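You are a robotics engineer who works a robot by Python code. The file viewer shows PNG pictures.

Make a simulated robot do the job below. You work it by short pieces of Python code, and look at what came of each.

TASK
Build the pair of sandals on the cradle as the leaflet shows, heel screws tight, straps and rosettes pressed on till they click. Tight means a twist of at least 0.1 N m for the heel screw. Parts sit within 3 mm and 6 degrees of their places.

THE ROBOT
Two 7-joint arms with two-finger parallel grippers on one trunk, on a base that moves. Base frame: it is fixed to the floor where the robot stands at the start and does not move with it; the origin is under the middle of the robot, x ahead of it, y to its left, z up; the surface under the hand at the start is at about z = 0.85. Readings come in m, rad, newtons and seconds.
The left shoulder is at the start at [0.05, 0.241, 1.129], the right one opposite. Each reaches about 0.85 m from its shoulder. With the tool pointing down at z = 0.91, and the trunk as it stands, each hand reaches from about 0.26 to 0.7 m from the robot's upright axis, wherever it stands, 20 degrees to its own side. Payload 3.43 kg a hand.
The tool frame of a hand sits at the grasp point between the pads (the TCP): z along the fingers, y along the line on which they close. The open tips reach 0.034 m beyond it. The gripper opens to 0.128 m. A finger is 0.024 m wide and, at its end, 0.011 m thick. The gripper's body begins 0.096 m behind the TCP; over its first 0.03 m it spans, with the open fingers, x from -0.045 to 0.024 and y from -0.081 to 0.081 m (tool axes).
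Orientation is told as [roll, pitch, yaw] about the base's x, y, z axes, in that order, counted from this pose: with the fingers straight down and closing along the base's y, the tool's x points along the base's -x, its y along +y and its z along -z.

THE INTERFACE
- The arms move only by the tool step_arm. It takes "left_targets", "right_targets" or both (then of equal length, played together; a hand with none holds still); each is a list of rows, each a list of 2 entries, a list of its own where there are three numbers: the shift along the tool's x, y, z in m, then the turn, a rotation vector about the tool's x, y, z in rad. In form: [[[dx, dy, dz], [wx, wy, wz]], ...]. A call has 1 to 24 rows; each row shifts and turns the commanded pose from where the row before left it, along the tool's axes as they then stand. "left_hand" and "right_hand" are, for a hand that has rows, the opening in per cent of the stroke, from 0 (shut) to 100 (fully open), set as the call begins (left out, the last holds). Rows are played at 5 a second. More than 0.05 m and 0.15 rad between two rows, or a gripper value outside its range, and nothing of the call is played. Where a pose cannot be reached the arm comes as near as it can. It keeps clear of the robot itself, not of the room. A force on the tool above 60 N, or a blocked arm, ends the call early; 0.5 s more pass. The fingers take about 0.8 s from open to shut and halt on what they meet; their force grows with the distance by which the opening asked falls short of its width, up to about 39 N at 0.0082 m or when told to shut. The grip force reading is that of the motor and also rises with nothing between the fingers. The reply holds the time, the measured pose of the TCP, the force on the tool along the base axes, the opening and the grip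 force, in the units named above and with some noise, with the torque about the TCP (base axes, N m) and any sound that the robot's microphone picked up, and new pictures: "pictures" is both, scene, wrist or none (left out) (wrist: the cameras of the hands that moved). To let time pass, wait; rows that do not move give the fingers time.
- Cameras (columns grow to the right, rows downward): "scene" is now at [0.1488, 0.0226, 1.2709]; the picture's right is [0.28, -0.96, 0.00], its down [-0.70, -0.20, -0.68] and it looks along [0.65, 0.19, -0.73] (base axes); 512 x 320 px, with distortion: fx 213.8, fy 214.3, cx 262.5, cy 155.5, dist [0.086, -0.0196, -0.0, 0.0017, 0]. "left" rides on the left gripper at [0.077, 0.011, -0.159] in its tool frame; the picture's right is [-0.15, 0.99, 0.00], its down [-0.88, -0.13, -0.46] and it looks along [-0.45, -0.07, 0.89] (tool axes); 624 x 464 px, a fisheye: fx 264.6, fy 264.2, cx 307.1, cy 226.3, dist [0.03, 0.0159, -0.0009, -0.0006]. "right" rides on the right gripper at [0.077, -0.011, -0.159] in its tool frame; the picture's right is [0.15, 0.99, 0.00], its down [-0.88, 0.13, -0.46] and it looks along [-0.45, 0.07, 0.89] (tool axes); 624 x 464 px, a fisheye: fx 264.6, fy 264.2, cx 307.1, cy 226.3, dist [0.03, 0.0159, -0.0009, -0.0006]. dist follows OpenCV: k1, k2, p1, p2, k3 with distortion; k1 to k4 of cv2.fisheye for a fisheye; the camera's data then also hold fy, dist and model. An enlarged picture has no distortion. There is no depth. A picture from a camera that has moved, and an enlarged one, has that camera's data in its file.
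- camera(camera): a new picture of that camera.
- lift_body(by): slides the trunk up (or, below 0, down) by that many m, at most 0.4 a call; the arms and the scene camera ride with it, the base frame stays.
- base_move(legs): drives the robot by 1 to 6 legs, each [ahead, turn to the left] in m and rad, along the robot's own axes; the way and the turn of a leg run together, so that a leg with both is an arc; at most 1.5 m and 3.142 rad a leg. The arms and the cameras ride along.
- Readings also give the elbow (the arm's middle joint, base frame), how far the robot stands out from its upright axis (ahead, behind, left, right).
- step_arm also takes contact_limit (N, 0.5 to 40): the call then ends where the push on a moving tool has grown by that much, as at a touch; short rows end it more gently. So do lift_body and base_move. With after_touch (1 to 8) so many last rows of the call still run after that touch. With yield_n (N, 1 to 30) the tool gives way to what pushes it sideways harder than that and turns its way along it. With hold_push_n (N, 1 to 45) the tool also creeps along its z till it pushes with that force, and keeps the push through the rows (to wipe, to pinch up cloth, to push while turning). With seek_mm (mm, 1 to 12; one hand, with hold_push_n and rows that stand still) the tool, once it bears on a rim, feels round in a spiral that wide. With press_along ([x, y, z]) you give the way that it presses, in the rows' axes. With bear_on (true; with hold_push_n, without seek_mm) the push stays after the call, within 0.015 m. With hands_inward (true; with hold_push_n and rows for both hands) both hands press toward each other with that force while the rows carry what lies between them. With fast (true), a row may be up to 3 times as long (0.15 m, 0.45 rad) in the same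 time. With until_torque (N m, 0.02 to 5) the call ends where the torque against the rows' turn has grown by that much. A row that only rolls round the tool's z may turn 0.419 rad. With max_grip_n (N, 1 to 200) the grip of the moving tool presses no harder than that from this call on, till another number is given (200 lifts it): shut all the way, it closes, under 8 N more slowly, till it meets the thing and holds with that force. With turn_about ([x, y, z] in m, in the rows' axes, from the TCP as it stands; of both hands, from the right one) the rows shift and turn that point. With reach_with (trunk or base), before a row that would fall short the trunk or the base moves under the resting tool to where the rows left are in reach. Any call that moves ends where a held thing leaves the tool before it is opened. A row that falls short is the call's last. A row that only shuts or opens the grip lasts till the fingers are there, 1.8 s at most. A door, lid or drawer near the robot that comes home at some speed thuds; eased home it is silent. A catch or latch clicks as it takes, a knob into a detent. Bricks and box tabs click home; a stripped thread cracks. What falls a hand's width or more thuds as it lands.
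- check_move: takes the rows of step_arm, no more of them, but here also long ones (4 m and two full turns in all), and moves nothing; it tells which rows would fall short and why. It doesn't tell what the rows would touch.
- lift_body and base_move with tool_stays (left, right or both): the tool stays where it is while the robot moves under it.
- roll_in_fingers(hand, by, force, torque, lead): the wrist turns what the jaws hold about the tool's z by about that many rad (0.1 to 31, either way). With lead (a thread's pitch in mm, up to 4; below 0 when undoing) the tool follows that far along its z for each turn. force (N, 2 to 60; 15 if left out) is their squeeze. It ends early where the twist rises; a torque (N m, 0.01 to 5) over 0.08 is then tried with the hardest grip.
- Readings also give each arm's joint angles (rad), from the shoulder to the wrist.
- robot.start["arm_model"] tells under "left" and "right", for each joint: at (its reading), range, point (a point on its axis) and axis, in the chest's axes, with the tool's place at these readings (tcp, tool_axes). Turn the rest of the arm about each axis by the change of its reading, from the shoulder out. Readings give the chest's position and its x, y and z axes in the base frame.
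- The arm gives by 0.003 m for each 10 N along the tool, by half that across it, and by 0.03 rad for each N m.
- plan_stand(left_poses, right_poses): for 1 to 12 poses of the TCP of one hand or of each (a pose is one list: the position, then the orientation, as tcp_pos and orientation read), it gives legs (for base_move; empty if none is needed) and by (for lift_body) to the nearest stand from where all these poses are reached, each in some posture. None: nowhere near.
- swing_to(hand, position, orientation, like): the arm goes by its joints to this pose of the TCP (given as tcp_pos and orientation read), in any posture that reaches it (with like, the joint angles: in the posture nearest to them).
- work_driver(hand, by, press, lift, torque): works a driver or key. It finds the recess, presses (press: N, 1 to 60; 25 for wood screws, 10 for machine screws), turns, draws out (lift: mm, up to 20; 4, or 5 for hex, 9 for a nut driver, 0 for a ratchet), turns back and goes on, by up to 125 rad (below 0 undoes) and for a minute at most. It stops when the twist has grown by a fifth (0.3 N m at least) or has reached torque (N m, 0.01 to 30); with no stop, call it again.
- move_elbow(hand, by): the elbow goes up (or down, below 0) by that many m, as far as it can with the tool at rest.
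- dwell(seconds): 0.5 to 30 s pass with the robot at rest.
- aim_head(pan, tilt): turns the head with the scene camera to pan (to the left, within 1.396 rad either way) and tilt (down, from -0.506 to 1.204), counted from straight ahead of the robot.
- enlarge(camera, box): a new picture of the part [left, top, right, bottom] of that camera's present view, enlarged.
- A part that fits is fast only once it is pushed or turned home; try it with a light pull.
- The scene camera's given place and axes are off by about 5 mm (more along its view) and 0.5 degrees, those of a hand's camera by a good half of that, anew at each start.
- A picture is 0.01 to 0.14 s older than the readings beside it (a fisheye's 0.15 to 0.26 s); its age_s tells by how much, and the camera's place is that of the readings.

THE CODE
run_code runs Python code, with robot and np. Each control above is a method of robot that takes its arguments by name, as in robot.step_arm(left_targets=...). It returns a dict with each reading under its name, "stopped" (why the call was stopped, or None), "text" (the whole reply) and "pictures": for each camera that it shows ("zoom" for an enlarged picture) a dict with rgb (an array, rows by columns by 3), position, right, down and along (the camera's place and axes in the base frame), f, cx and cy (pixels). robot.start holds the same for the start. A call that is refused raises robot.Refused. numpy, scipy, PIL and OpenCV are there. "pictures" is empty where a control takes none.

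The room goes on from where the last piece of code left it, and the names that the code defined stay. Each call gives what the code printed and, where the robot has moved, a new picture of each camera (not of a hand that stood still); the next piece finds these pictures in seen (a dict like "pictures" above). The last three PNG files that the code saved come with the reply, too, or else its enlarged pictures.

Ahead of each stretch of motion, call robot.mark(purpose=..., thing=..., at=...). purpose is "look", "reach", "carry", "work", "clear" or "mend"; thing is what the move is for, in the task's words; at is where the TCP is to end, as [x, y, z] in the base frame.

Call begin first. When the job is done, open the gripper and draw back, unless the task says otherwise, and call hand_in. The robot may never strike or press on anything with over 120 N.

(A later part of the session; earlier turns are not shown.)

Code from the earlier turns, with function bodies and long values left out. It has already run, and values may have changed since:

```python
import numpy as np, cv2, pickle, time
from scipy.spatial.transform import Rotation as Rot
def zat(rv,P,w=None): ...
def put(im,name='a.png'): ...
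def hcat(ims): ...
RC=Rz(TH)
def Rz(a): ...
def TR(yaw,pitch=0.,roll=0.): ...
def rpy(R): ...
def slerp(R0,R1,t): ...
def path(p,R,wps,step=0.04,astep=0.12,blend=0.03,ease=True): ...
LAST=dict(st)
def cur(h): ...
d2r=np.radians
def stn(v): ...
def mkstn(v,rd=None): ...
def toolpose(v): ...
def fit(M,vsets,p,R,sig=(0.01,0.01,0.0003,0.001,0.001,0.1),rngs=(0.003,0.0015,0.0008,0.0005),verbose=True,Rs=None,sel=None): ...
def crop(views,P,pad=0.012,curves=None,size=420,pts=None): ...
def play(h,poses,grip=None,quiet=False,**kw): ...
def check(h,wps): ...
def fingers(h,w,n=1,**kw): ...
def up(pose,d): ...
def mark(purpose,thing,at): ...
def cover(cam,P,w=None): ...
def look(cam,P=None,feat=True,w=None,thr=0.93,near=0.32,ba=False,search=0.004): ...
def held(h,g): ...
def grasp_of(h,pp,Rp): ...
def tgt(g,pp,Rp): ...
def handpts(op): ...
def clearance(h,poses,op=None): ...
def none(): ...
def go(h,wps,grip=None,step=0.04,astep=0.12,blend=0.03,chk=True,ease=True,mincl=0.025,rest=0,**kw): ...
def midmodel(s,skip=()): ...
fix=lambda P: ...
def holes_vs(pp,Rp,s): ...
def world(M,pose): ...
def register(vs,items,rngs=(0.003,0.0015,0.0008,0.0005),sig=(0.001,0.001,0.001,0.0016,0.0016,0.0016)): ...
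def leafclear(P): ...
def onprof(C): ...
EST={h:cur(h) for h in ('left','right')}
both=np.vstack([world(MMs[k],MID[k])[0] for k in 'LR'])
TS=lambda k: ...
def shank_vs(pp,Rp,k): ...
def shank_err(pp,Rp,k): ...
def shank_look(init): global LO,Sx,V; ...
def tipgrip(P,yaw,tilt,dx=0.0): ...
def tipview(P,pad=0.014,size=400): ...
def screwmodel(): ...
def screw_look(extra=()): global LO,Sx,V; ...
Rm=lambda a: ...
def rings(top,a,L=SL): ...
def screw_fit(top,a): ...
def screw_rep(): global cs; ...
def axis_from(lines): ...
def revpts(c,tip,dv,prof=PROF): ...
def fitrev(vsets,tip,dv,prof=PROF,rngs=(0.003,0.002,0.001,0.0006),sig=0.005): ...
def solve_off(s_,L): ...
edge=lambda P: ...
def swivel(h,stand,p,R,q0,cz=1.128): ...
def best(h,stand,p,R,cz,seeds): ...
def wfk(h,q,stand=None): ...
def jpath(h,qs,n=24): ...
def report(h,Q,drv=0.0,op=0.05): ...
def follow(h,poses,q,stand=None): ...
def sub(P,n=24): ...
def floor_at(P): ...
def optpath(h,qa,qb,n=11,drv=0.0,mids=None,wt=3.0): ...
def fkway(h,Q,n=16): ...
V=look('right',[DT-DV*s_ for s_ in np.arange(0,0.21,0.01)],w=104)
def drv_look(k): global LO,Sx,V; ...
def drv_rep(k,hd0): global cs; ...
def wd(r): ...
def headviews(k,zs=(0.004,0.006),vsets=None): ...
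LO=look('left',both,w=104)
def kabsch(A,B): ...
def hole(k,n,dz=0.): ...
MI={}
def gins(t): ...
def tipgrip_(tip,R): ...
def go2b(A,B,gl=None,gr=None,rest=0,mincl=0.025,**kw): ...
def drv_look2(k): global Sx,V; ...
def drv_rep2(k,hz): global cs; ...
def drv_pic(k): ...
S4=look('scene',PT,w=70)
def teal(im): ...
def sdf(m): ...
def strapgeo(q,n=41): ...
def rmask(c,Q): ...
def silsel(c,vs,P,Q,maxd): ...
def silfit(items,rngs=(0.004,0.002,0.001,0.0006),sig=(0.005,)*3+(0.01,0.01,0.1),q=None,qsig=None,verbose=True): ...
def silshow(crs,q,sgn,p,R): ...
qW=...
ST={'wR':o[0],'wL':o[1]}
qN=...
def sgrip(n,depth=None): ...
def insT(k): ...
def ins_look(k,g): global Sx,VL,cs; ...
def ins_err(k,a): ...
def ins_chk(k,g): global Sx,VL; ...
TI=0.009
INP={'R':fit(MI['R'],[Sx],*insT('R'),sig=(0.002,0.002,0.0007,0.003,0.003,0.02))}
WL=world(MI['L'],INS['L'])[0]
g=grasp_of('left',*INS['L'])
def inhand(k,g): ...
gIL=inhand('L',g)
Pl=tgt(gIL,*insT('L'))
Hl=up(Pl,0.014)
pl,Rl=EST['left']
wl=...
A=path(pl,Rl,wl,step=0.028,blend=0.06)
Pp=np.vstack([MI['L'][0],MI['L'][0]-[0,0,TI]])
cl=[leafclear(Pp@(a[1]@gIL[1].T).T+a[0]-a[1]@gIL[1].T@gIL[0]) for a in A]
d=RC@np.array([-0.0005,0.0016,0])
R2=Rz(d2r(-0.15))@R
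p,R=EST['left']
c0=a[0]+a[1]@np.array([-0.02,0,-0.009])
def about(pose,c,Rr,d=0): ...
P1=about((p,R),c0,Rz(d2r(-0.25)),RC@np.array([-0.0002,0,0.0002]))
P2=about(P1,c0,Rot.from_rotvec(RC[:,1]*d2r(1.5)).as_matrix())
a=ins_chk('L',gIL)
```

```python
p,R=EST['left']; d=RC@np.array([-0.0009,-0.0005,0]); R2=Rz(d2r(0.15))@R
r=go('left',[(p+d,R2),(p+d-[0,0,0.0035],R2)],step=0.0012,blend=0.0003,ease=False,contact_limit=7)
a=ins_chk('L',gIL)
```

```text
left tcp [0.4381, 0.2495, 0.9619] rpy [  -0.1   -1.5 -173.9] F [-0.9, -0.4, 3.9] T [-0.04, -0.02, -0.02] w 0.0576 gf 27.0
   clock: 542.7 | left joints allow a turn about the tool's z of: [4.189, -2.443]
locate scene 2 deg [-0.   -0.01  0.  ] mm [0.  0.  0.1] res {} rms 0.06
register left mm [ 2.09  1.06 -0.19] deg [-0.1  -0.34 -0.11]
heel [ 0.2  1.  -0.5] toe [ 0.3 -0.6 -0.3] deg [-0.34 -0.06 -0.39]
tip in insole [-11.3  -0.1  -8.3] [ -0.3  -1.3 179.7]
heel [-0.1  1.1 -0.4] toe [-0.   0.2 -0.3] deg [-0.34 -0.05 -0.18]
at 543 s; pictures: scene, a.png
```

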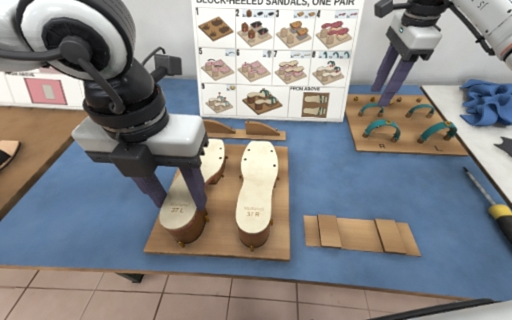

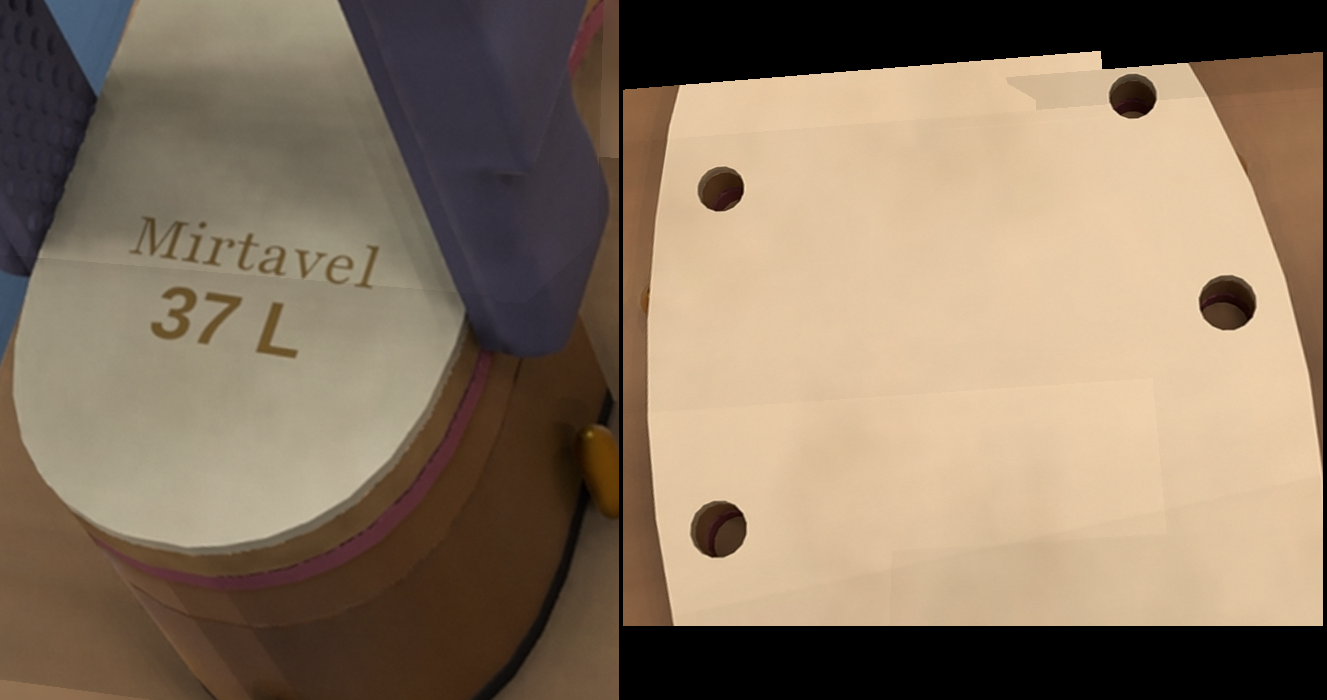

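```python
SG={'wR':1,'wL':-1,'n1':1,'n2':1}
def qof(n): return qW if n[0]=='w' else qN
def spts(n,pose):
    q=np.array(qof(n)); q[0]*=SG[n]; return strapgeo(q)[0]@pose[1].T+pose[0]
def scrop(vs,n,pose,size=620): return crop(vs,spts(n,pose),0.009,size=size)
def sfit(n,vsets,pose,sig=(0.003,)*3+(0.01,0.01,0.03),rngs=(0.003,0.0015,0.0008,0.0005),verbose=True):
    crs=[scrop(vs,n,pose) for vs in vsets]; o,_=silfit([(crs,pose[0],pose[1],SG[n])],q=qof(n),sig=sig,rngs=rngs,verbose=verbose); return o[0],crs
EST['right']=cur('right')
R14=look('right',np.vstack([spts(n,ST[n])[::10] for n in ('n1','wR')]),w=104)
for n in ('n1','wR'):
    o,crs=sfit(n,[R14,S4],ST[n]); print(n,((o[0]-ST[n][0])*1000).round(1))
    o1,crs1=sfit(n,[R14],ST[n],sig=(0.003,0.003,0.003,0.002,0.002,0.01)); print(n,'hand camera alone',((o1[0]-ST[n][0])*1000).round(1))
    if n=='n1': im=silshow(crs,qof(n),SG[n],*o); on1=o
put(im)
```

```text
no obs
tool [ 0.8375 -0.1374  0.9516] [ -0.05   0.36 -83.04] vs plan mm [ 0.8 -0.7  0. ] deg [ 0.01 -0.   -0.02]
strap [ 0.8373 -0.1367  0.8745] [ 0.31 -0.36  6.97]
n [228, 178] med [0.1, 0.07]
n1 [-1.4  0.6  1.1]
strap [ 0.837  -0.1349  0.8766] [-0.02 -0.24  7.03]
n [228] med [0.07]
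n1 hand camera alone [-1.8  2.4  3.2]
strap [ 0.7436 -0.148   0.8739] [ 0.16 -0.23  6.88]
n [124, 163] med [0.07, 0.09]
wR [-2.   1.   1.7]
strap [ 0.7429 -0.1486  0.8722] [ 0.03 -0.14  6.74]
n [125] med [0.07]
wR hand camera alone [-2.7  0.4 -0.1]
at 543 s; pictures: a.png
```

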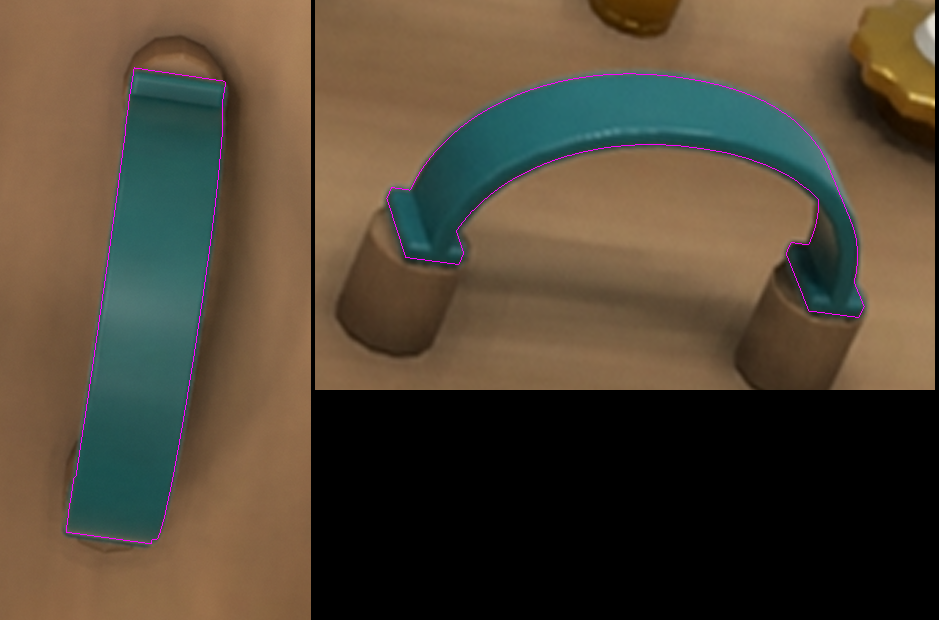

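```python
for n in ST:
    ST[n],_=sfit(n,[S4],(np.r_[ST[n][0][:2],0.8722],Rz(d2r(6.8))),sig=(0.003,0.003,1e-5,0.001,0.001,0.005))
def shift(vs,d):
    v=vs[0]; S=mkstn(v); S['d']=S['d']+np.r_[0,0,0,d]
    if v.cam!='scene': EST[v.cam]=toolpose(v)
def sreg(vs,names):
    D=[ST[n][0]-sfit(n,[vs],ST[n],sig=(0.004,0.004,0.0004,0.002,0.002,0.006),verbose=False)[0][0] for n in names]; print('sreg mm',(np.array(D)*1000).round(1).tolist()); shift(vs,np.mean(D,0))
sreg(R14,['n1','wR']); sreg(R14,['n1','wR']); print(EST['right'][0],cur('right')[0])
none()
```

```text
strap [ 0.7457 -0.1491  0.8722] [ 0.01 -0.    6.78]
n [166] med [0.08]
strap [ 0.761  -0.2785  0.8722] [ 0.01 -0.    6.73]
n [151] med [0.06]
strap [ 0.8406 -0.1381  0.8722] [-0.03  0.01  6.62]
n [179] med [0.05]
strap [ 0.8559 -0.2675  0.8722] [-0.04 -0.    6.39]
n [173] med [0.06]
sreg mm [[3.3, -1.5, -0.7], [2.9, -0.5, 0.0]]
sreg mm [[0.2, -0.8, -0.8], [-0.3, 0.5, 0.2]]
[ 0.8406 -0.1386  0.951 ] [ 0.8367 -0.1367  0.9516]
at 543 s; pictures: a.png
```

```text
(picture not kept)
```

```python
pl,Rl=EST['left']; Ob=(np.array([0.505,0.505,0.985]),TR(d2r(187)))
A=[EST['left']]*3+path(pl,Rl,[(pl+[0,0,0.045],Rl),Ob],step=0.035,blend=0.04)
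Gs=tgt(sgrip('n1'),*ST['n1'])
B=path(*EST['right'],[Gs],step=0.008); B=[EST['right']]*(len(A)-len(B))+B
mark('reach','first toe strap (left hand lets the insole go and draws aside)',Gs[0])
go2b(A,B,gl=0.082,gr=0.028,rest=2)
R15=cover('right',np.vstack([spts(n,ST[n])[::10] for n in ('n1','wR')]),104); EST['right']=toolpose(R15[0])
sreg(R15,['n1']); sreg(R15,['n1'])
g=grasp_of('right',*ST['n1']); print('tip in strap frame',((g[0]+g[1][:,2]*0.034)*1000).round(1),np.degrees(rpy(g[1])).round(1))
Sx=look('scene',np.vstack([both,spts('n1',ST['n1'])[::20]]),w=64)
for k in 'LR':
    INP[k]=fit(MI[k],[Sx],*insT(k),sig=(0.002,0.002,0.0005,0.003,0.003,0.02)); ins_err(k,INP[k])
put(hcat([silshow([scrop(R15,'n1',ST['n1']),scrop(Sx,'n1',ST['n1'])],qN,1,*ST['n1']),crop(Sx,both,0.015,size=620).img]))
```

```text
clearance 0.349 rows 15
left tcp [0.5012, 0.5037, 0.9832] rpy [   0.3   -0.4 -173. ] F [0.1, 0.0, -0.1] T [0.06, 0.01, 0.02] w 0.0826 gf 0.0
right tcp [0.8375, -0.1374, 0.9186] rpy [ -0.1   0.1 -83.5] F [-0.7, -0.2, 0.2] T [-0.01, 0.02, 0.01] w 0.0283 gf 0.0
   clock: 546.5 | left joints allow a turn about the tool's z of: [3.316, -2.618] | right joints allow a turn about the tool's z of: [4.363, -1.745]
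sreg mm [[2.4, -0.1, -0.6]]
sreg mm [[0.0, -0.1, -0.2]]
tip in strap frame [ 0.1  0.3 11.9] [ -0.1   0.1 -90.1]
locate scene 2 deg [-0. -0. -0.] mm [0.  0.  0.1] res {} rms 0.09
fit p [0.4513 0.2512 0.9356] rpy [-0.07  0.08  6.62] moved mm [-0.2   0.04 -0.15] deg [-0.01  0.02 -0.06] n 292 med 0.05
heel [-0.2  0.1 -0.1] toe [-0.2 -0.1 -0.2] deg [-0.01  0.02 -0.06]
fit p [0.4661 0.1274 0.9352] rpy [ 0.   -0.01  6.81] moved mm [-0.18 -0.31 -0.11] deg [0.04 0.05 0.1 ] n 292 med 0.05
heel [-0.2 -0.4 -0.1] toe [-0.2 -0.  -0.2] deg [0.04 0.05 0.1 ]
at 547 s; pictures: scene, right, left, a.png
```

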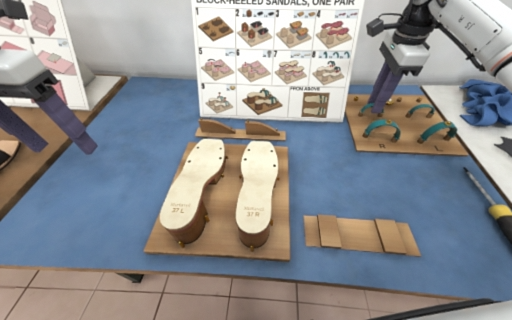

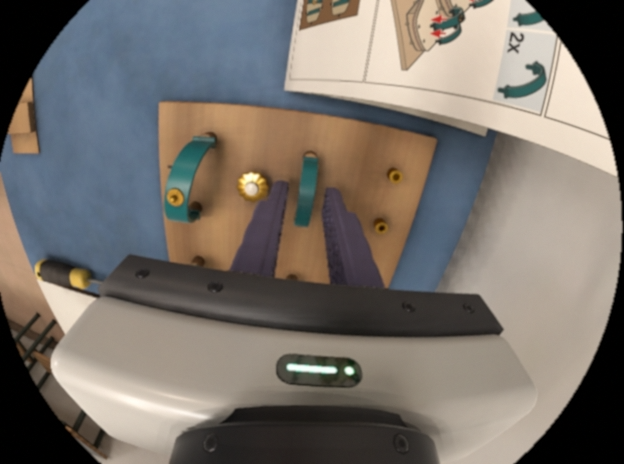

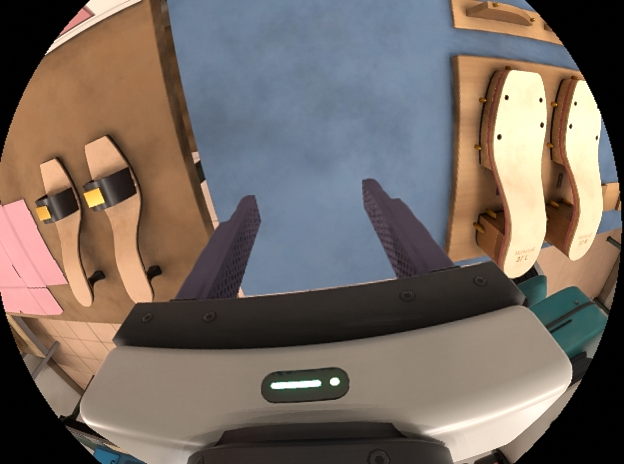

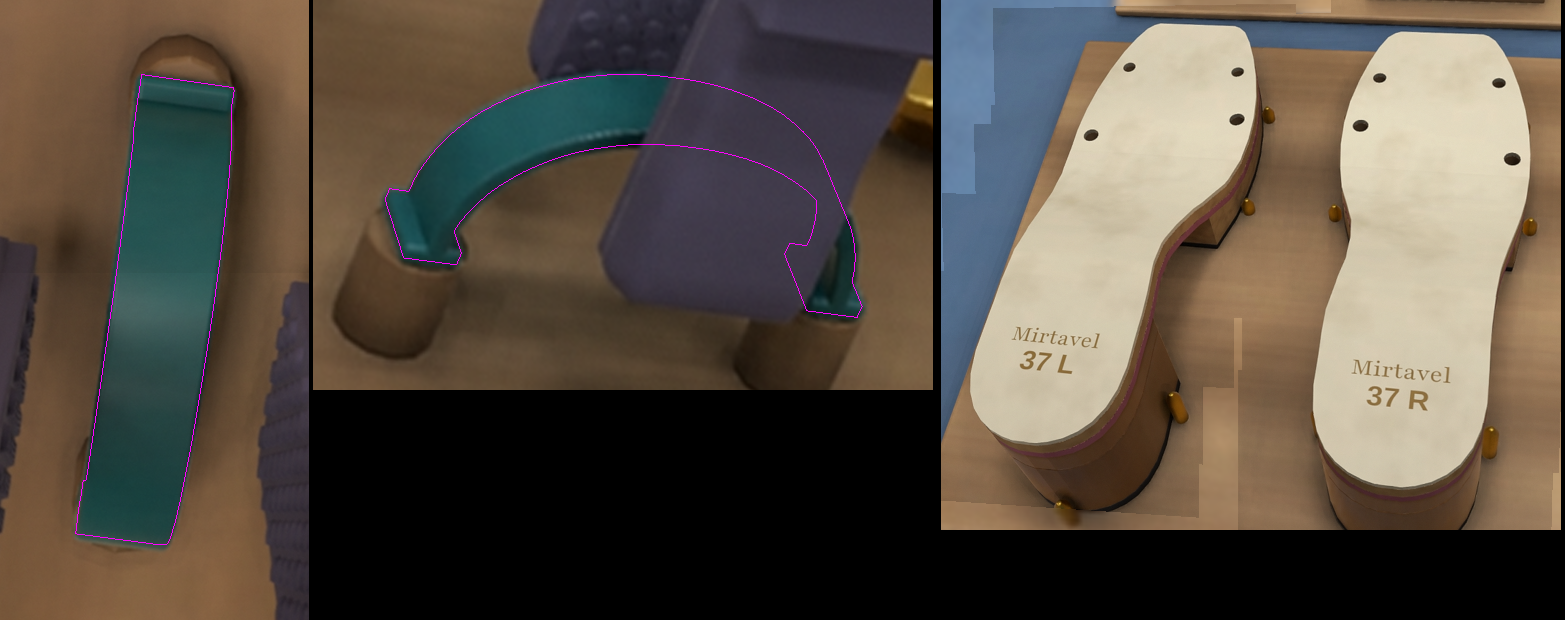

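```python
def sseat(n,k):
    a,b=(('wi','wo') if n[0]=='w' else ('ni','no')); c=(hole(k,a)+hole(k,b))/2
    return INP[k][0]+INP[k][1]@c, Rz(Rot.from_matrix(INP[k][1]).as_euler('xyz')[2])
fingers('right',0.0)
g1=(np.array([0,g[0][1],g[0][2]]),g[1])
Ps=tgt(g1,*sseat('n1','L')); Hs=up(Ps,0.021); p,R=EST['right']
wr=[(p+[0,0,0.045],R),(np.array([0.79,-0.13,1.0]),R),(np.array([0.655,-0.03,1.0]),Hs[1]),(Hs[0]+[0.003,-0.03,0.025],Hs[1]),Hs]
B=path(p,R,wr,step=0.03,blend=0.04); print(len(B),[np.round((b[0]-p)*1000,1).tolist() for b in B[:3]])
lc=min(leafclear(handpts(0.012)@b[1].T+b[0]) for b in B); print('leaf',lc,'hand',clearance('right',B),check('right',sub(B)))
```

```text
right tcp [0.8375, -0.1373, 0.9186] rpy [ -0.1   0.1 -83.5] F [0.0, 0.2, 0.6] T [0.02, 0.01, 0.01] w 0.0117 gf 38.7
   clock: 547.4 | right joints allow a turn about the tool's z of: [4.363, -1.745]
21 [[0.0, 0.0, 17.3], [-5.4, 0.8, 45.2], [-26.5, 4.1, 64.3]]
leaf 0.05543914596830822 hand 0.05044076185129453 every row is in reach
at 547 s; pictures: scene, right
```

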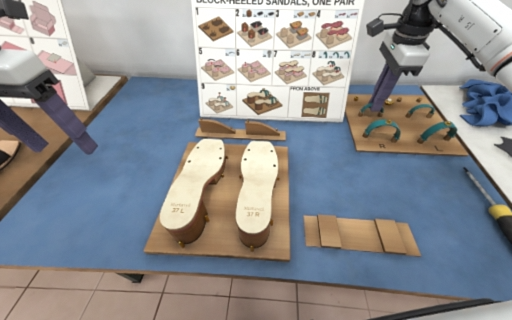

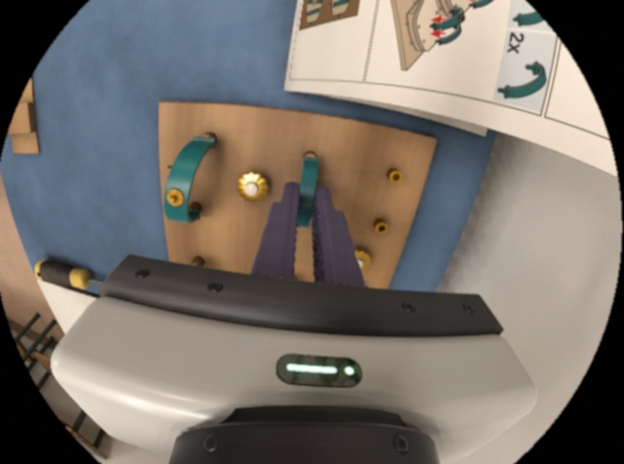

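```python
def carry(h,wps,lift=(0.003,0.009,0.018),rest=2,grip=None,step=0.03,blend=0.04,**kw):
    p,R=EST[h]; pre=[(p+[0,0,z],R) for z in lift]; B=pre+path(*pre[-1],wps,step=step,blend=blend,**kw)
    assert clearance(h,B)>0.025; t=check(h,sub(B)); assert 'every row is in reach' in t,t
    return play(h,B+[B[-1]]*rest,grip)
mark('carry','toe strap to the left sandal',Hs[0])
carry('right',wr)
def s_look(n,k,g,left=True):
    global V,LO,Sx
    sp=held('right',g); P_=np.vstack([spts(n,sp)[::10],both]); it=[(MI[j],INP[j]) for j in 'LR']
    V=cover('right',P_,104); register(V,it,rngs=(0.004,0.002,0.001,0.0005),sig=(0.002,)*3+(0.002,)*3)
    Sx=look('scene',P_,w=64); Sx+=[zat(Sx[0],sp[0],48)]
    LO=cover('left',P_,104); register(LO,it,rngs=(0.004,0.002,0.001,0.0005),sig=(0.002,)*3+(0.002,)*3); LO+=[zat(LO[0],sp[0],70)]
s_look('n1','L',g1)
sp=held('right',g1); o,crs=sfit('n1',[V,Sx,LO],sp,sig=(0.002,)*3+(0.02,0.02,0.02))
def s_err(n,k,o):
    T=sseat(n,k); q=qof(n)
    for sg in (1,-1):
        x=np.array([sg*SG[n]*q[0],sg*q[1],-0.010]); print('peg tip',sg,(((o[0]+o[1]@x)-(T[0]+T[1]@x))@RC*1000).round(1),end=' ')
    print('deg',np.degrees(Rot.from_matrix(T[1].T@o[1]).as_rotvec()).round(2))
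s_err('n1','L',o)
crs=[crop(x,np.vstack([spts('n1',o),spts('n1',sseat('n1','L'))[-80:]]),0.008,size=620) for x in (V,Sx,LO)]
put(silshow(crs,qN,1,*o))
```

```text
right tcp [0.5976, 0.2679, 0.9625] rpy [ -0.1   0.2 -83.5] F [-0.2, 0.4, -0.1] T [-0.01, -0.01, 0.03] w 0.0117 gf 39.2
   clock: 552.6 | right joints allow a turn about the tool's z of: [3.142, -2.793]
register right mm [ 1.03  0.12 -0.87] deg [ 0.   -0.09 -0.01]
locate scene 2 deg [-0.   -0.01 -0.  ] mm [0.  0.  0.1] res {} rms 0.07
register left mm [1.66 0.63 0.57] deg [ 0.19 -0.21 -0.09]
strap [0.6002 0.2679 0.9154] [-0.03 -1.4   6.96]
n [179, 101, 148] med [0.08, 0.16, 0.09]
peg tip 1 [-0.5  0.8 21.5] peg tip -1 [-0.2  0.8 21.6] deg [-0.02 -1.4   0.34]
at 553 s; pictures: scene, right, a.png
```

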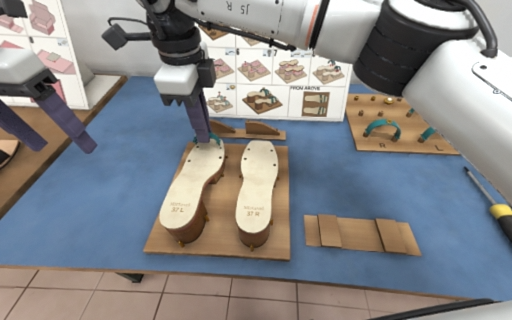

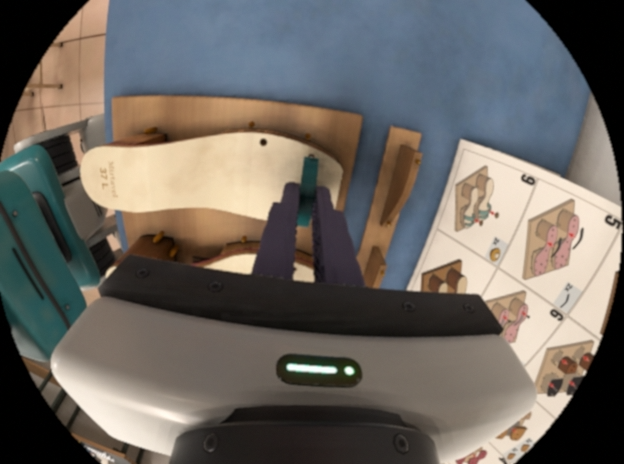

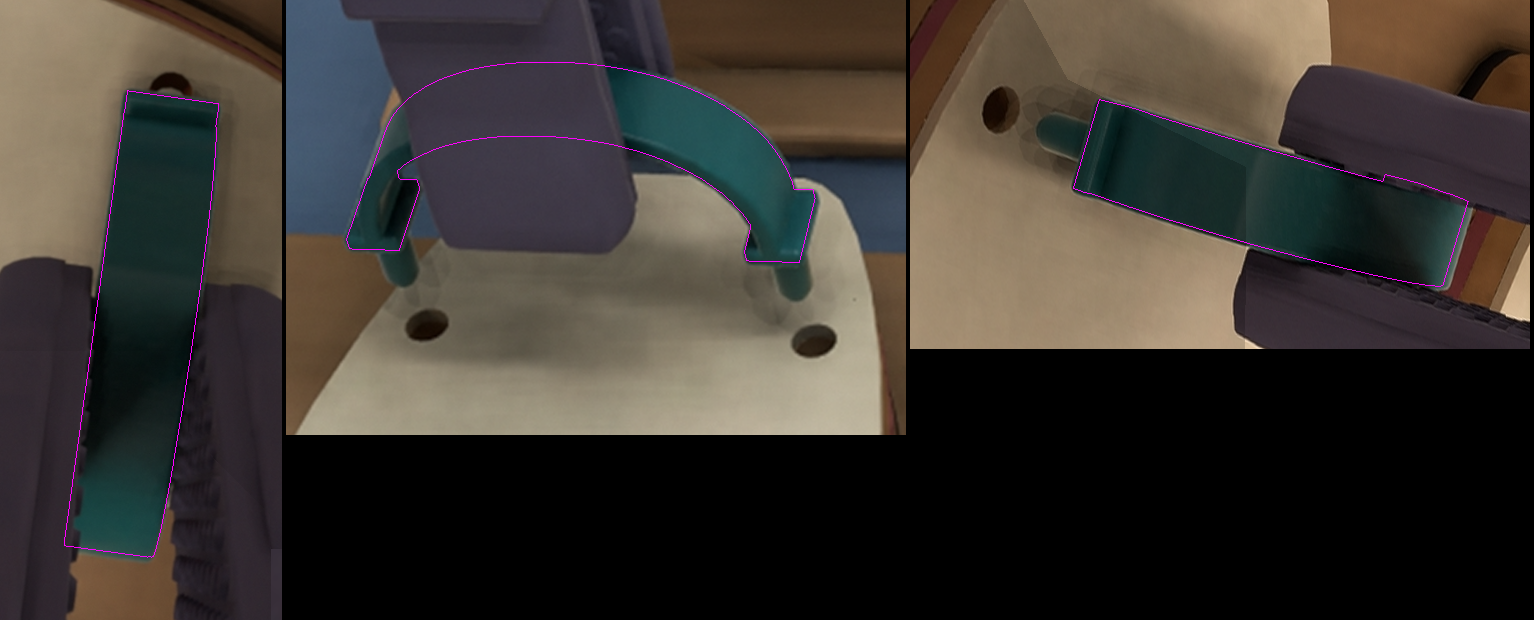

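```python
src='''
_sg0=strapgeo if '_sg0' not in globals() else _sg0
PEG={'on':True,'n':(0.0022,0.0115),'w':(0.00265,0.0115)}
def strapgeo(q,n=41):
    P,Q=_sg0(q,n)
    if not PEG['on']: return P,Q
    r,l=PEG['w' if q[1]>0.03 else 'n']; a=np.linspace(0,2*np.pi,25)[:-1]; Ps=[P]; Qs=[Q]
    prof=[(r,z) for z in np.linspace(0,-(l-r),8)]+[(r*np.cos(t),-(l-r)-r*np.sin(t)) for t in np.linspace(0,np.pi/2,6)[1:]]
    for sg in(1,-1):
        G=np.array([np.c_[sg*q[0]+rr*np.cos(a),sg*q[1]+rr*np.sin(a),np.full_like(a,z)] for rr,z in prof])
        Ps.append(G[1:,::2].reshape(-1,3)); Qs.append(np.stack([G[:-1],G[1:],np.roll(G[1:],1,1),np.roll(G[:-1],1,1)],2).reshape(-1,4,3))
    return np.vstack(Ps),np.vstack(Qs)
_ss0=silsel if '_ss0' not in globals() else _ss0
def silsel(c,vs,P,Q,maxd):
    I=_ss0(c,vs,P,Q,maxd)
    if not hasattr(c,'F'):
        f=cv2.GaussianBlur(c.img.astype(np.float32),(0,0),1.5); m=((f[...,2]>f[...,1]*1.06+1)&(f[...,0]>f[...,1]*0.97)).astype(np.uint8)
        c.F=cv2.dilate(cv2.morphologyEx(m,cv2.MORPH_OPEN,np.ones((5,5),np.uint8)),cv2.getStructuringElement(cv2.MORPH_ELLIPSE,(25,25)))
    uv=np.round(c.proj(P[I])).astype(int); return I[c.F[uv[:,1],uv[:,0]]==0]
'''
open('lib12.py','w').write(src); exec(src)
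for vsets in ([V,Sx,LO],[Sx,LO],[V,Sx]):
    o,crs=sfit('n1',vsets,sp,sig=(0.002,)*3+(0.02,0.02,0.02)); s_err('n1','L',o)
o,crs=sfit('n1',[V,Sx,LO],sp,sig=(0.002,)*3+(0.02,0.02,0.02),verbose=False)
put(silshow(crs,qN,1,*o))
```

```text
strap [0.6002 0.2678 0.9154] [ 0.06 -1.54  6.86]
n [137, 107, 101] med [0.07, 0.14, 0.07]
peg tip 1 [-0.5  0.7 21.6] peg tip -1 [-0.3  0.7 21.5] deg [ 0.06 -1.54  0.24]
strap [0.6004 0.268  0.9152] [ 0.65 -1.65  7.33]
n [114, 100] med [0.13, 0.07]
peg tip 1 [-0.5  0.9 21.7] peg tip -1 [ 0.2  0.9 21.1] deg [ 0.66 -1.64  0.72]
strap [0.6001 0.2677 0.9156] [ 0.27 -1.46  6.69]
n [138, 103] med [0.06, 0.11]
peg tip 1 [-0.5  0.6 21.9] peg tip -1 [-0.4  0.6 21.6] deg [ 0.27 -1.46  0.08]
at 553 s; pictures: a.png
```

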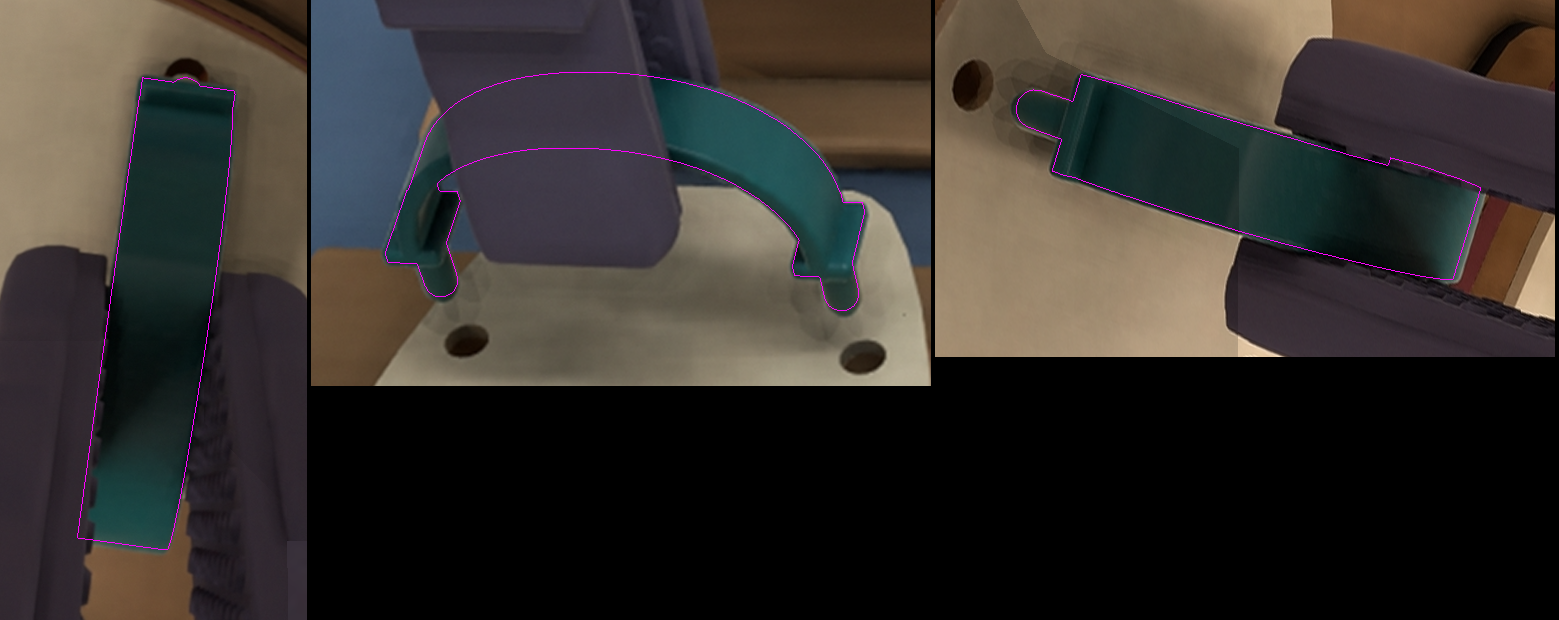

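```python
def s_down(n,k,o,lim=5):
    gg=grasp_of('right',*o); T=sseat(n,k); P0=tgt(gg,*T); p,R=EST['right']
    h=(o[0]-T[0])[2]
    mark('carry',('toe' if n[0]=='n' else 'wide')+' strap',P0[0])
    r=go('right',[up(P0,min(0.0145,h-0.002)),up(P0,-0.002)],step=0.0035,astep=0.012,blend=0.001,ease=False,contact_limit=lim)
    return gg
def s_state(n,k,gg,sig=(0.002,)*3+(0.02,0.02,0.02)):
    s_look(n,k,gg); o,crs=sfit(n,[V,Sx,LO],held('right',gg),sig=sig); s_err(n,k,o)
    g2=grasp_of('right',*o); print('tip in strap frame',((g2[0]+g2[1][:,2]*0.034)*1000).round(1),np.degrees(rpy(g2[1])).round(1))
    put(hcat([c.img for c in crs])); return o
gg=s_down('n1','L',o)
PEG['on']=False
o=s_state('n1','L',gg)
```

```text
right tcp [0.5996, 0.2671, 0.9412] rpy [ -1.2   0.1 -83.3] F [-1.1, -0.5, 1.5] T [0.02, -0.14, -0.03] w 0.0117 gf 39.2
   clock: 554.7 | right joints allow a turn about the tool's z of: [3.142, -2.793] | heard: snap | stopped in row 7 (right hand): the force on the tool changed by as much as was asked; the commanded pose now lies on the row's line, as far along as the tool got
register right mm [ 0.77  0.67 -0.49] deg [ 0.03 -0.17 -0.14]
locate scene 2 deg [-0.   -0.01 -0.  ] mm [0.  0.  0.1] res {} rms 0.08
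register left mm [ 0.85  0.83 -0.52] deg [ 0.12 -0.29  0.04]
strap [0.6012 0.2673 0.8947] [-0.03 -0.72  7.34]
n [127, 91, 108] med [0.07, 0.08, 0.07]
peg tip 1 [0.1 0.  0.8] peg tip -1 [0.7 0.  0.9] deg [-0.02 -0.72  0.72]
tip in strap frame [-0.4  0.6 12.1] [ -1.7   0.  -90.9]
at 555 s; pictures: scene, right, a.png
```

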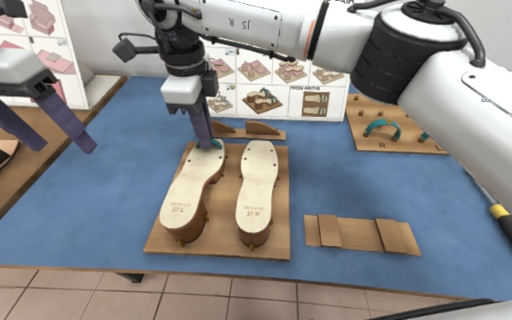

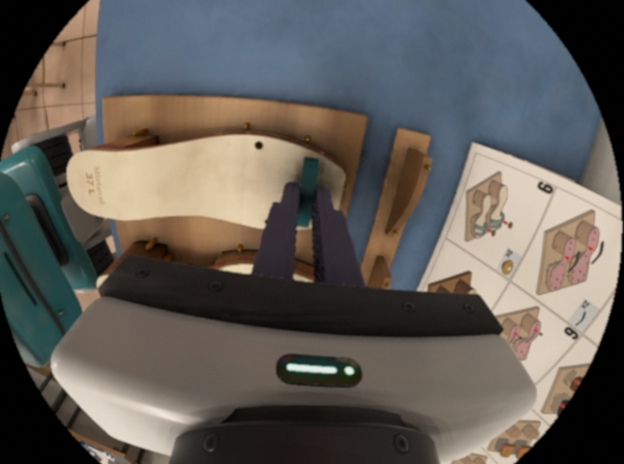

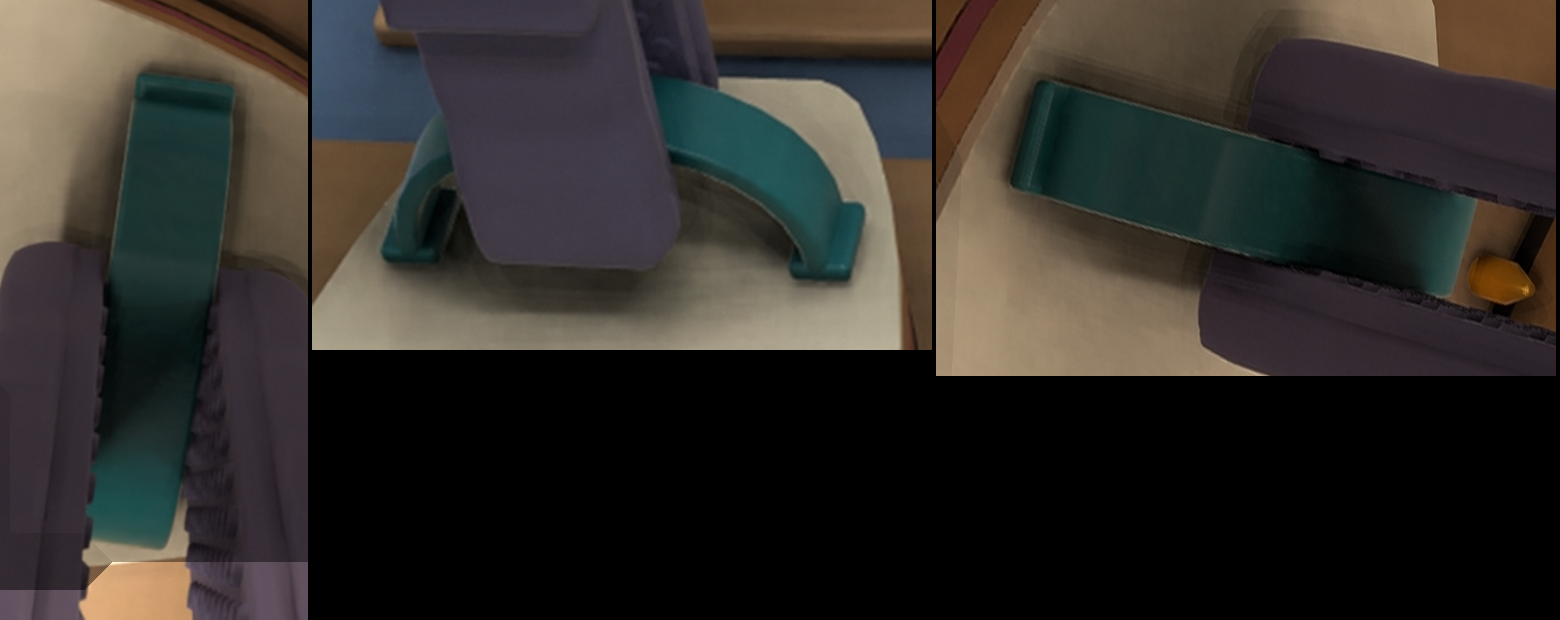

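```python
def press(thing,lim=16,depth=0.009):
    p,R=EST['right']; mark('work',thing,p-[0,0,0.001])
    return go('right',[(p-[0,0,depth],R)],step=0.0015,ease=False,contact_limit=lim)
r=press('toe strap on the left sandal')
o=s_state('n1','L',gg)
```

```text
right tcp [0.5999, 0.2673, 0.9412] rpy [ -1.4   0.  -83.4] F [0.3, 0.0, 2.3] T [0.02, -0.11, 0.03] w 0.0117 gf 39.3
   clock: 557.0 | right joints allow a turn about the tool's z of: [3.142, -2.793] | stopped in row 7 (right hand): the force on the tool changed by as much as was asked; the commanded pose now lies on the row's line, as far along as the tool got
register right mm [ 0.69  0.49 -0.48] deg [-0.01 -0.16 -0.08]
locate scene 2 deg [-0.   -0.01 -0.  ] mm [ 0.  -0.   0.1] res {} rms 0.07
register left mm [1.07 1.25 0.13] deg [ 0.1  -0.13  0.07]
strap [0.6012 0.2674 0.8948] [ 0.01 -0.71  7.22]
n [127, 89, 109] med [0.08, 0.1, 0.1]
peg tip 1 [0.1 0.1 0.9] peg tip -1 [0.7 0.1 0.9] deg [ 0.01 -0.71  0.6 ]
tip in strap frame [-0.4  0.6 12. ] [ -1.9  -0.  -90.7]
at 557 s; pictures: scene, a.png
```

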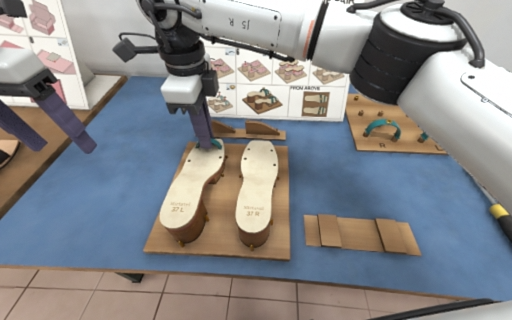

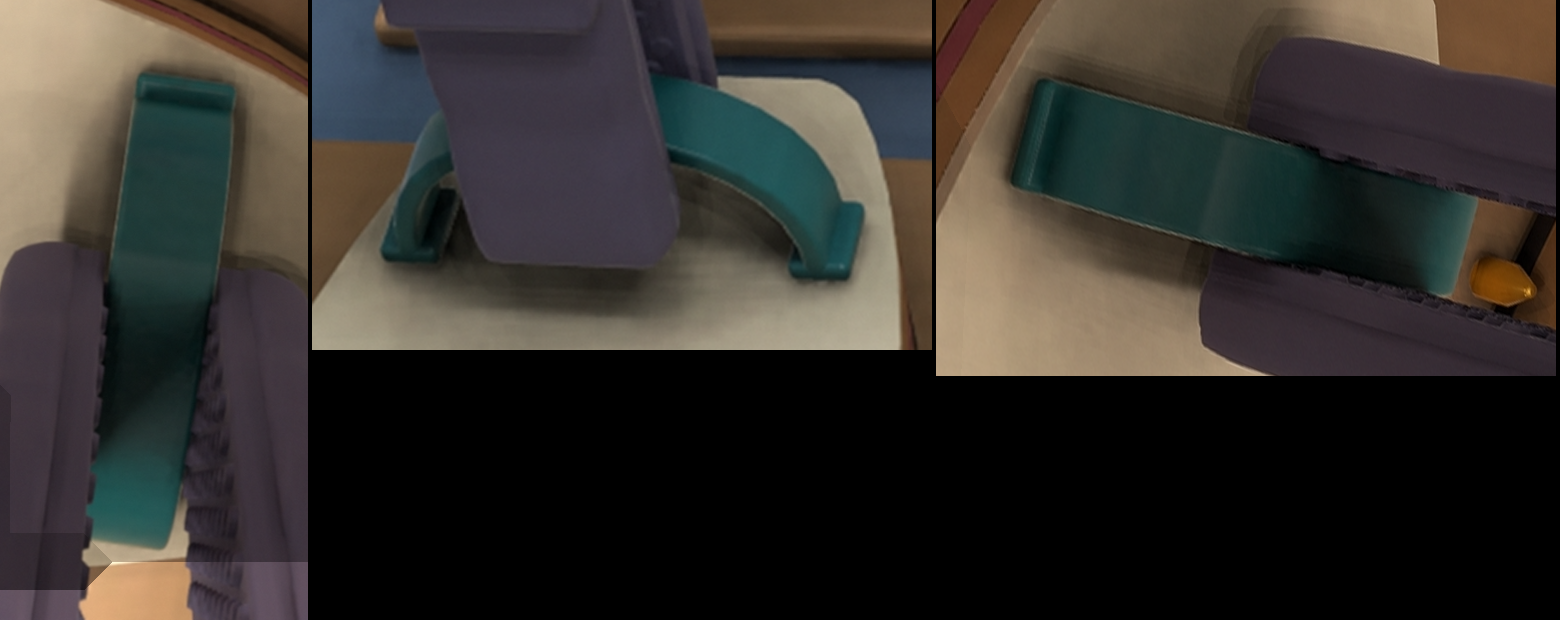

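```python
def pull(thing,k,d=0.0025):
    p,R=EST['right']; mark('work',thing,p+[0,0,d])
    r=play('right',[(p+[0,0,d*0.5],R),(p+[0,0,d],R)]+[(p+[0,0,d],R)]*3)
    S_=look('scene',both,w=64); a=fit(MI[k],[S_],*INP[k],sig=(0.0005,0.0005,0.001,0.005,0.02,0.003),verbose=False)
    x=np.array([0.14,0,-0.0415]); y=np.array([-0.045,0,0])
    print('insole toe moved',(((a[0]+a[1]@x)-(INP[k][0]+INP[k][1]@x))@RC*1000).round(1),'heel',(((a[0]+a[1]@y)-(INP[k][0]+INP[k][1]@y))@RC*1000).round(1)); return (p,R)
seat=pull('toe strap on the left sandal','L')
o=s_state('n1','L',gg)
```

```text
right tcp [0.6004, 0.2672, 0.9422] rpy [ -1.3  -0.1 -83.5] F [-0.2, 0.3, -2.3] T [0.03, -0.24, 0.0] w 0.0117 gf 39.0
   clock: 558.0 | right joints allow a turn about the tool's z of: [3.142, -2.793]
locate scene 2 deg [ 0.   -0.01 -0.  ] mm [0.  0.  0.1] res {} rms 0.07
insole toe moved [ 0.4 -0.   0.6] heel [ 0.2  0.2 -0. ]
register right mm [ 0.57  0.18 -1.73] deg [ 0.11 -0.   -0.01]
locate scene 2 deg [ 0.   -0.01 -0.  ] mm [0.  0.  0.1] res {} rms 0.08
register left mm [2.11 1.24 0.59] deg [ 0.07 -0.15 -0.02]
strap [0.6014 0.2675 0.8954] [ 0.17 -0.99  7.61]
n [121, 90, 98] med [0.09, 0.09, 0.1]
peg tip 1 [0.2 0.2 1.6] peg tip -1 [1.1 0.2 1.5] deg [ 0.18 -0.99  0.99]
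tip in strap frame [-0.6  0.5 11.5] [ -2.2  -0.2 -91.1]
at 558 s; pictures: scene, a.png
```

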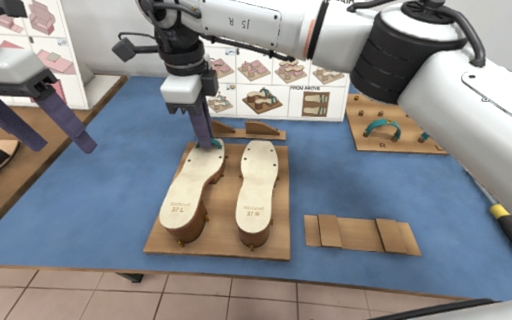

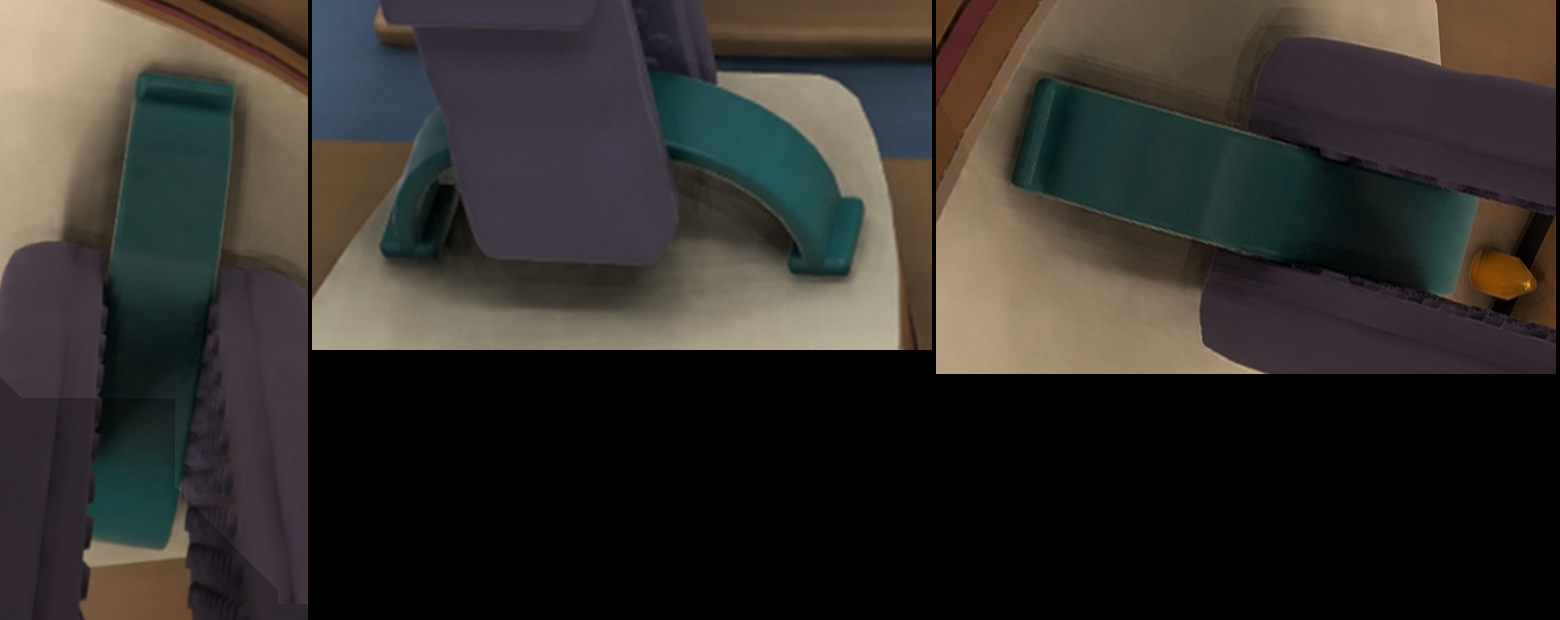

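```python
def release(thing,w=0.028,d=0.002):
    p,R=EST['right']; mark('clear',thing,p+[0,0,0.04])
    play('right',[(p-[0,0,d],R)]*2,quiet=True); return fingers('right',w)
def to_strap(n,w,bias=(0.0027,-0.0006,-0.0006),via=None):
    p,R=cur('right'); EST['right']=(p+bias,R); p=p+bias
    Gs=tgt(sgrip(n),*ST[n])
    wr=[(p+[0,0,0.045],R)]+(via or [(np.array([0.665,-0.02,0.995]),slerp(R,Gs[1],0.5))])+[up(Gs,0.05),Gs]
    B=path(p,R,wr,step=0.032,blend=0.04); lc=min(leafclear(handpts(w)@b[1].T+b[0]) for b in B); print('leaf',round(lc,3),len(B)); assert lc>0.03
    mark('reach',{'n2':'second toe strap','wL':'left wide strap','wR':'right wide strap'}[n],Gs[0])
    go('right',wr,grip=w,step=0.032,blend=0.04,rest=2)
    return at_strap(n)
def at_strap(n):
    global V,Sx
    V=cover('right',spts(n,ST[n])[::10],104); EST['right']=toolpose(V[0]); sreg(V,[n]); sreg(V,[n])
    g=grasp_of('right',*ST[n]); print('tip in strap frame',((g[0]+g[1][:,2]*0.034)*1000).round(1),np.degrees(rpy(g[1])).round(1),'plan',np.degrees(rpy(sgrip(n)[1])).round(1))
    Sx=look('scene',np.vstack([both,spts(n,ST[n])[::20]]),w=64)
    for k in 'LR':
        INP[k]=fit(MI[k],[Sx],*INP[k],sig=(0.001,0.001,0.0003,0.002,0.002,0.01),verbose=False); ins_err(k,INP[k])
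    put(hcat([silshow([scrop(V,n,ST[n]),scrop(Sx,n,ST[n])],qof(n),SG[n],*ST[n]),crop(Sx,both,0.02,size=620).img])); return g
release('toe strap on the left sandal')
g=to_strap('n2',0.028)
```

```text
right tcp [0.5981, 0.2686, 0.9413] rpy [ -1.5   0.1 -83.8] F [0.3, 0.3, 0.1] T [0.01, -0.01, -0.01] w 0.0286 gf 0.0
   clock: 559.3 | right joints allow a turn about the tool's z of: [3.142, -2.793]
leaf 0.086 23
right tcp [0.8569, -0.2691, 0.9196] rpy [ -0.3  -0.1 -83.3] F [0.3, 0.3, -0.7] T [-0.01, -0.01, 0.01] w 0.0286 gf 0.2
   clock: 564.5 | right joints allow a turn about the tool's z of: [4.538, -1.396]
sreg mm [[2.0, -0.0, -0.9]]
sreg mm [[0.0, -0.1, -0.4]]
tip in strap frame [ 2.9 -1.7 12.1] [ -0.2  -0.1 -89.7] plan [  0.   0. -90.]
locate scene 2 deg [-0. -0. -0.] mm [0.  0.  0.1] res {} rms 0.07
heel [-0.1  1.1 -0.2] toe [-0.1  0.1 -0.2] deg [-0.   -0.02 -0.29]
heel [-0.2 -0.4  0. ] toe [-0.3  0.  -0.2] deg [0.01 0.06 0.11]
at 565 s; pictures: scene, right, a.png
```

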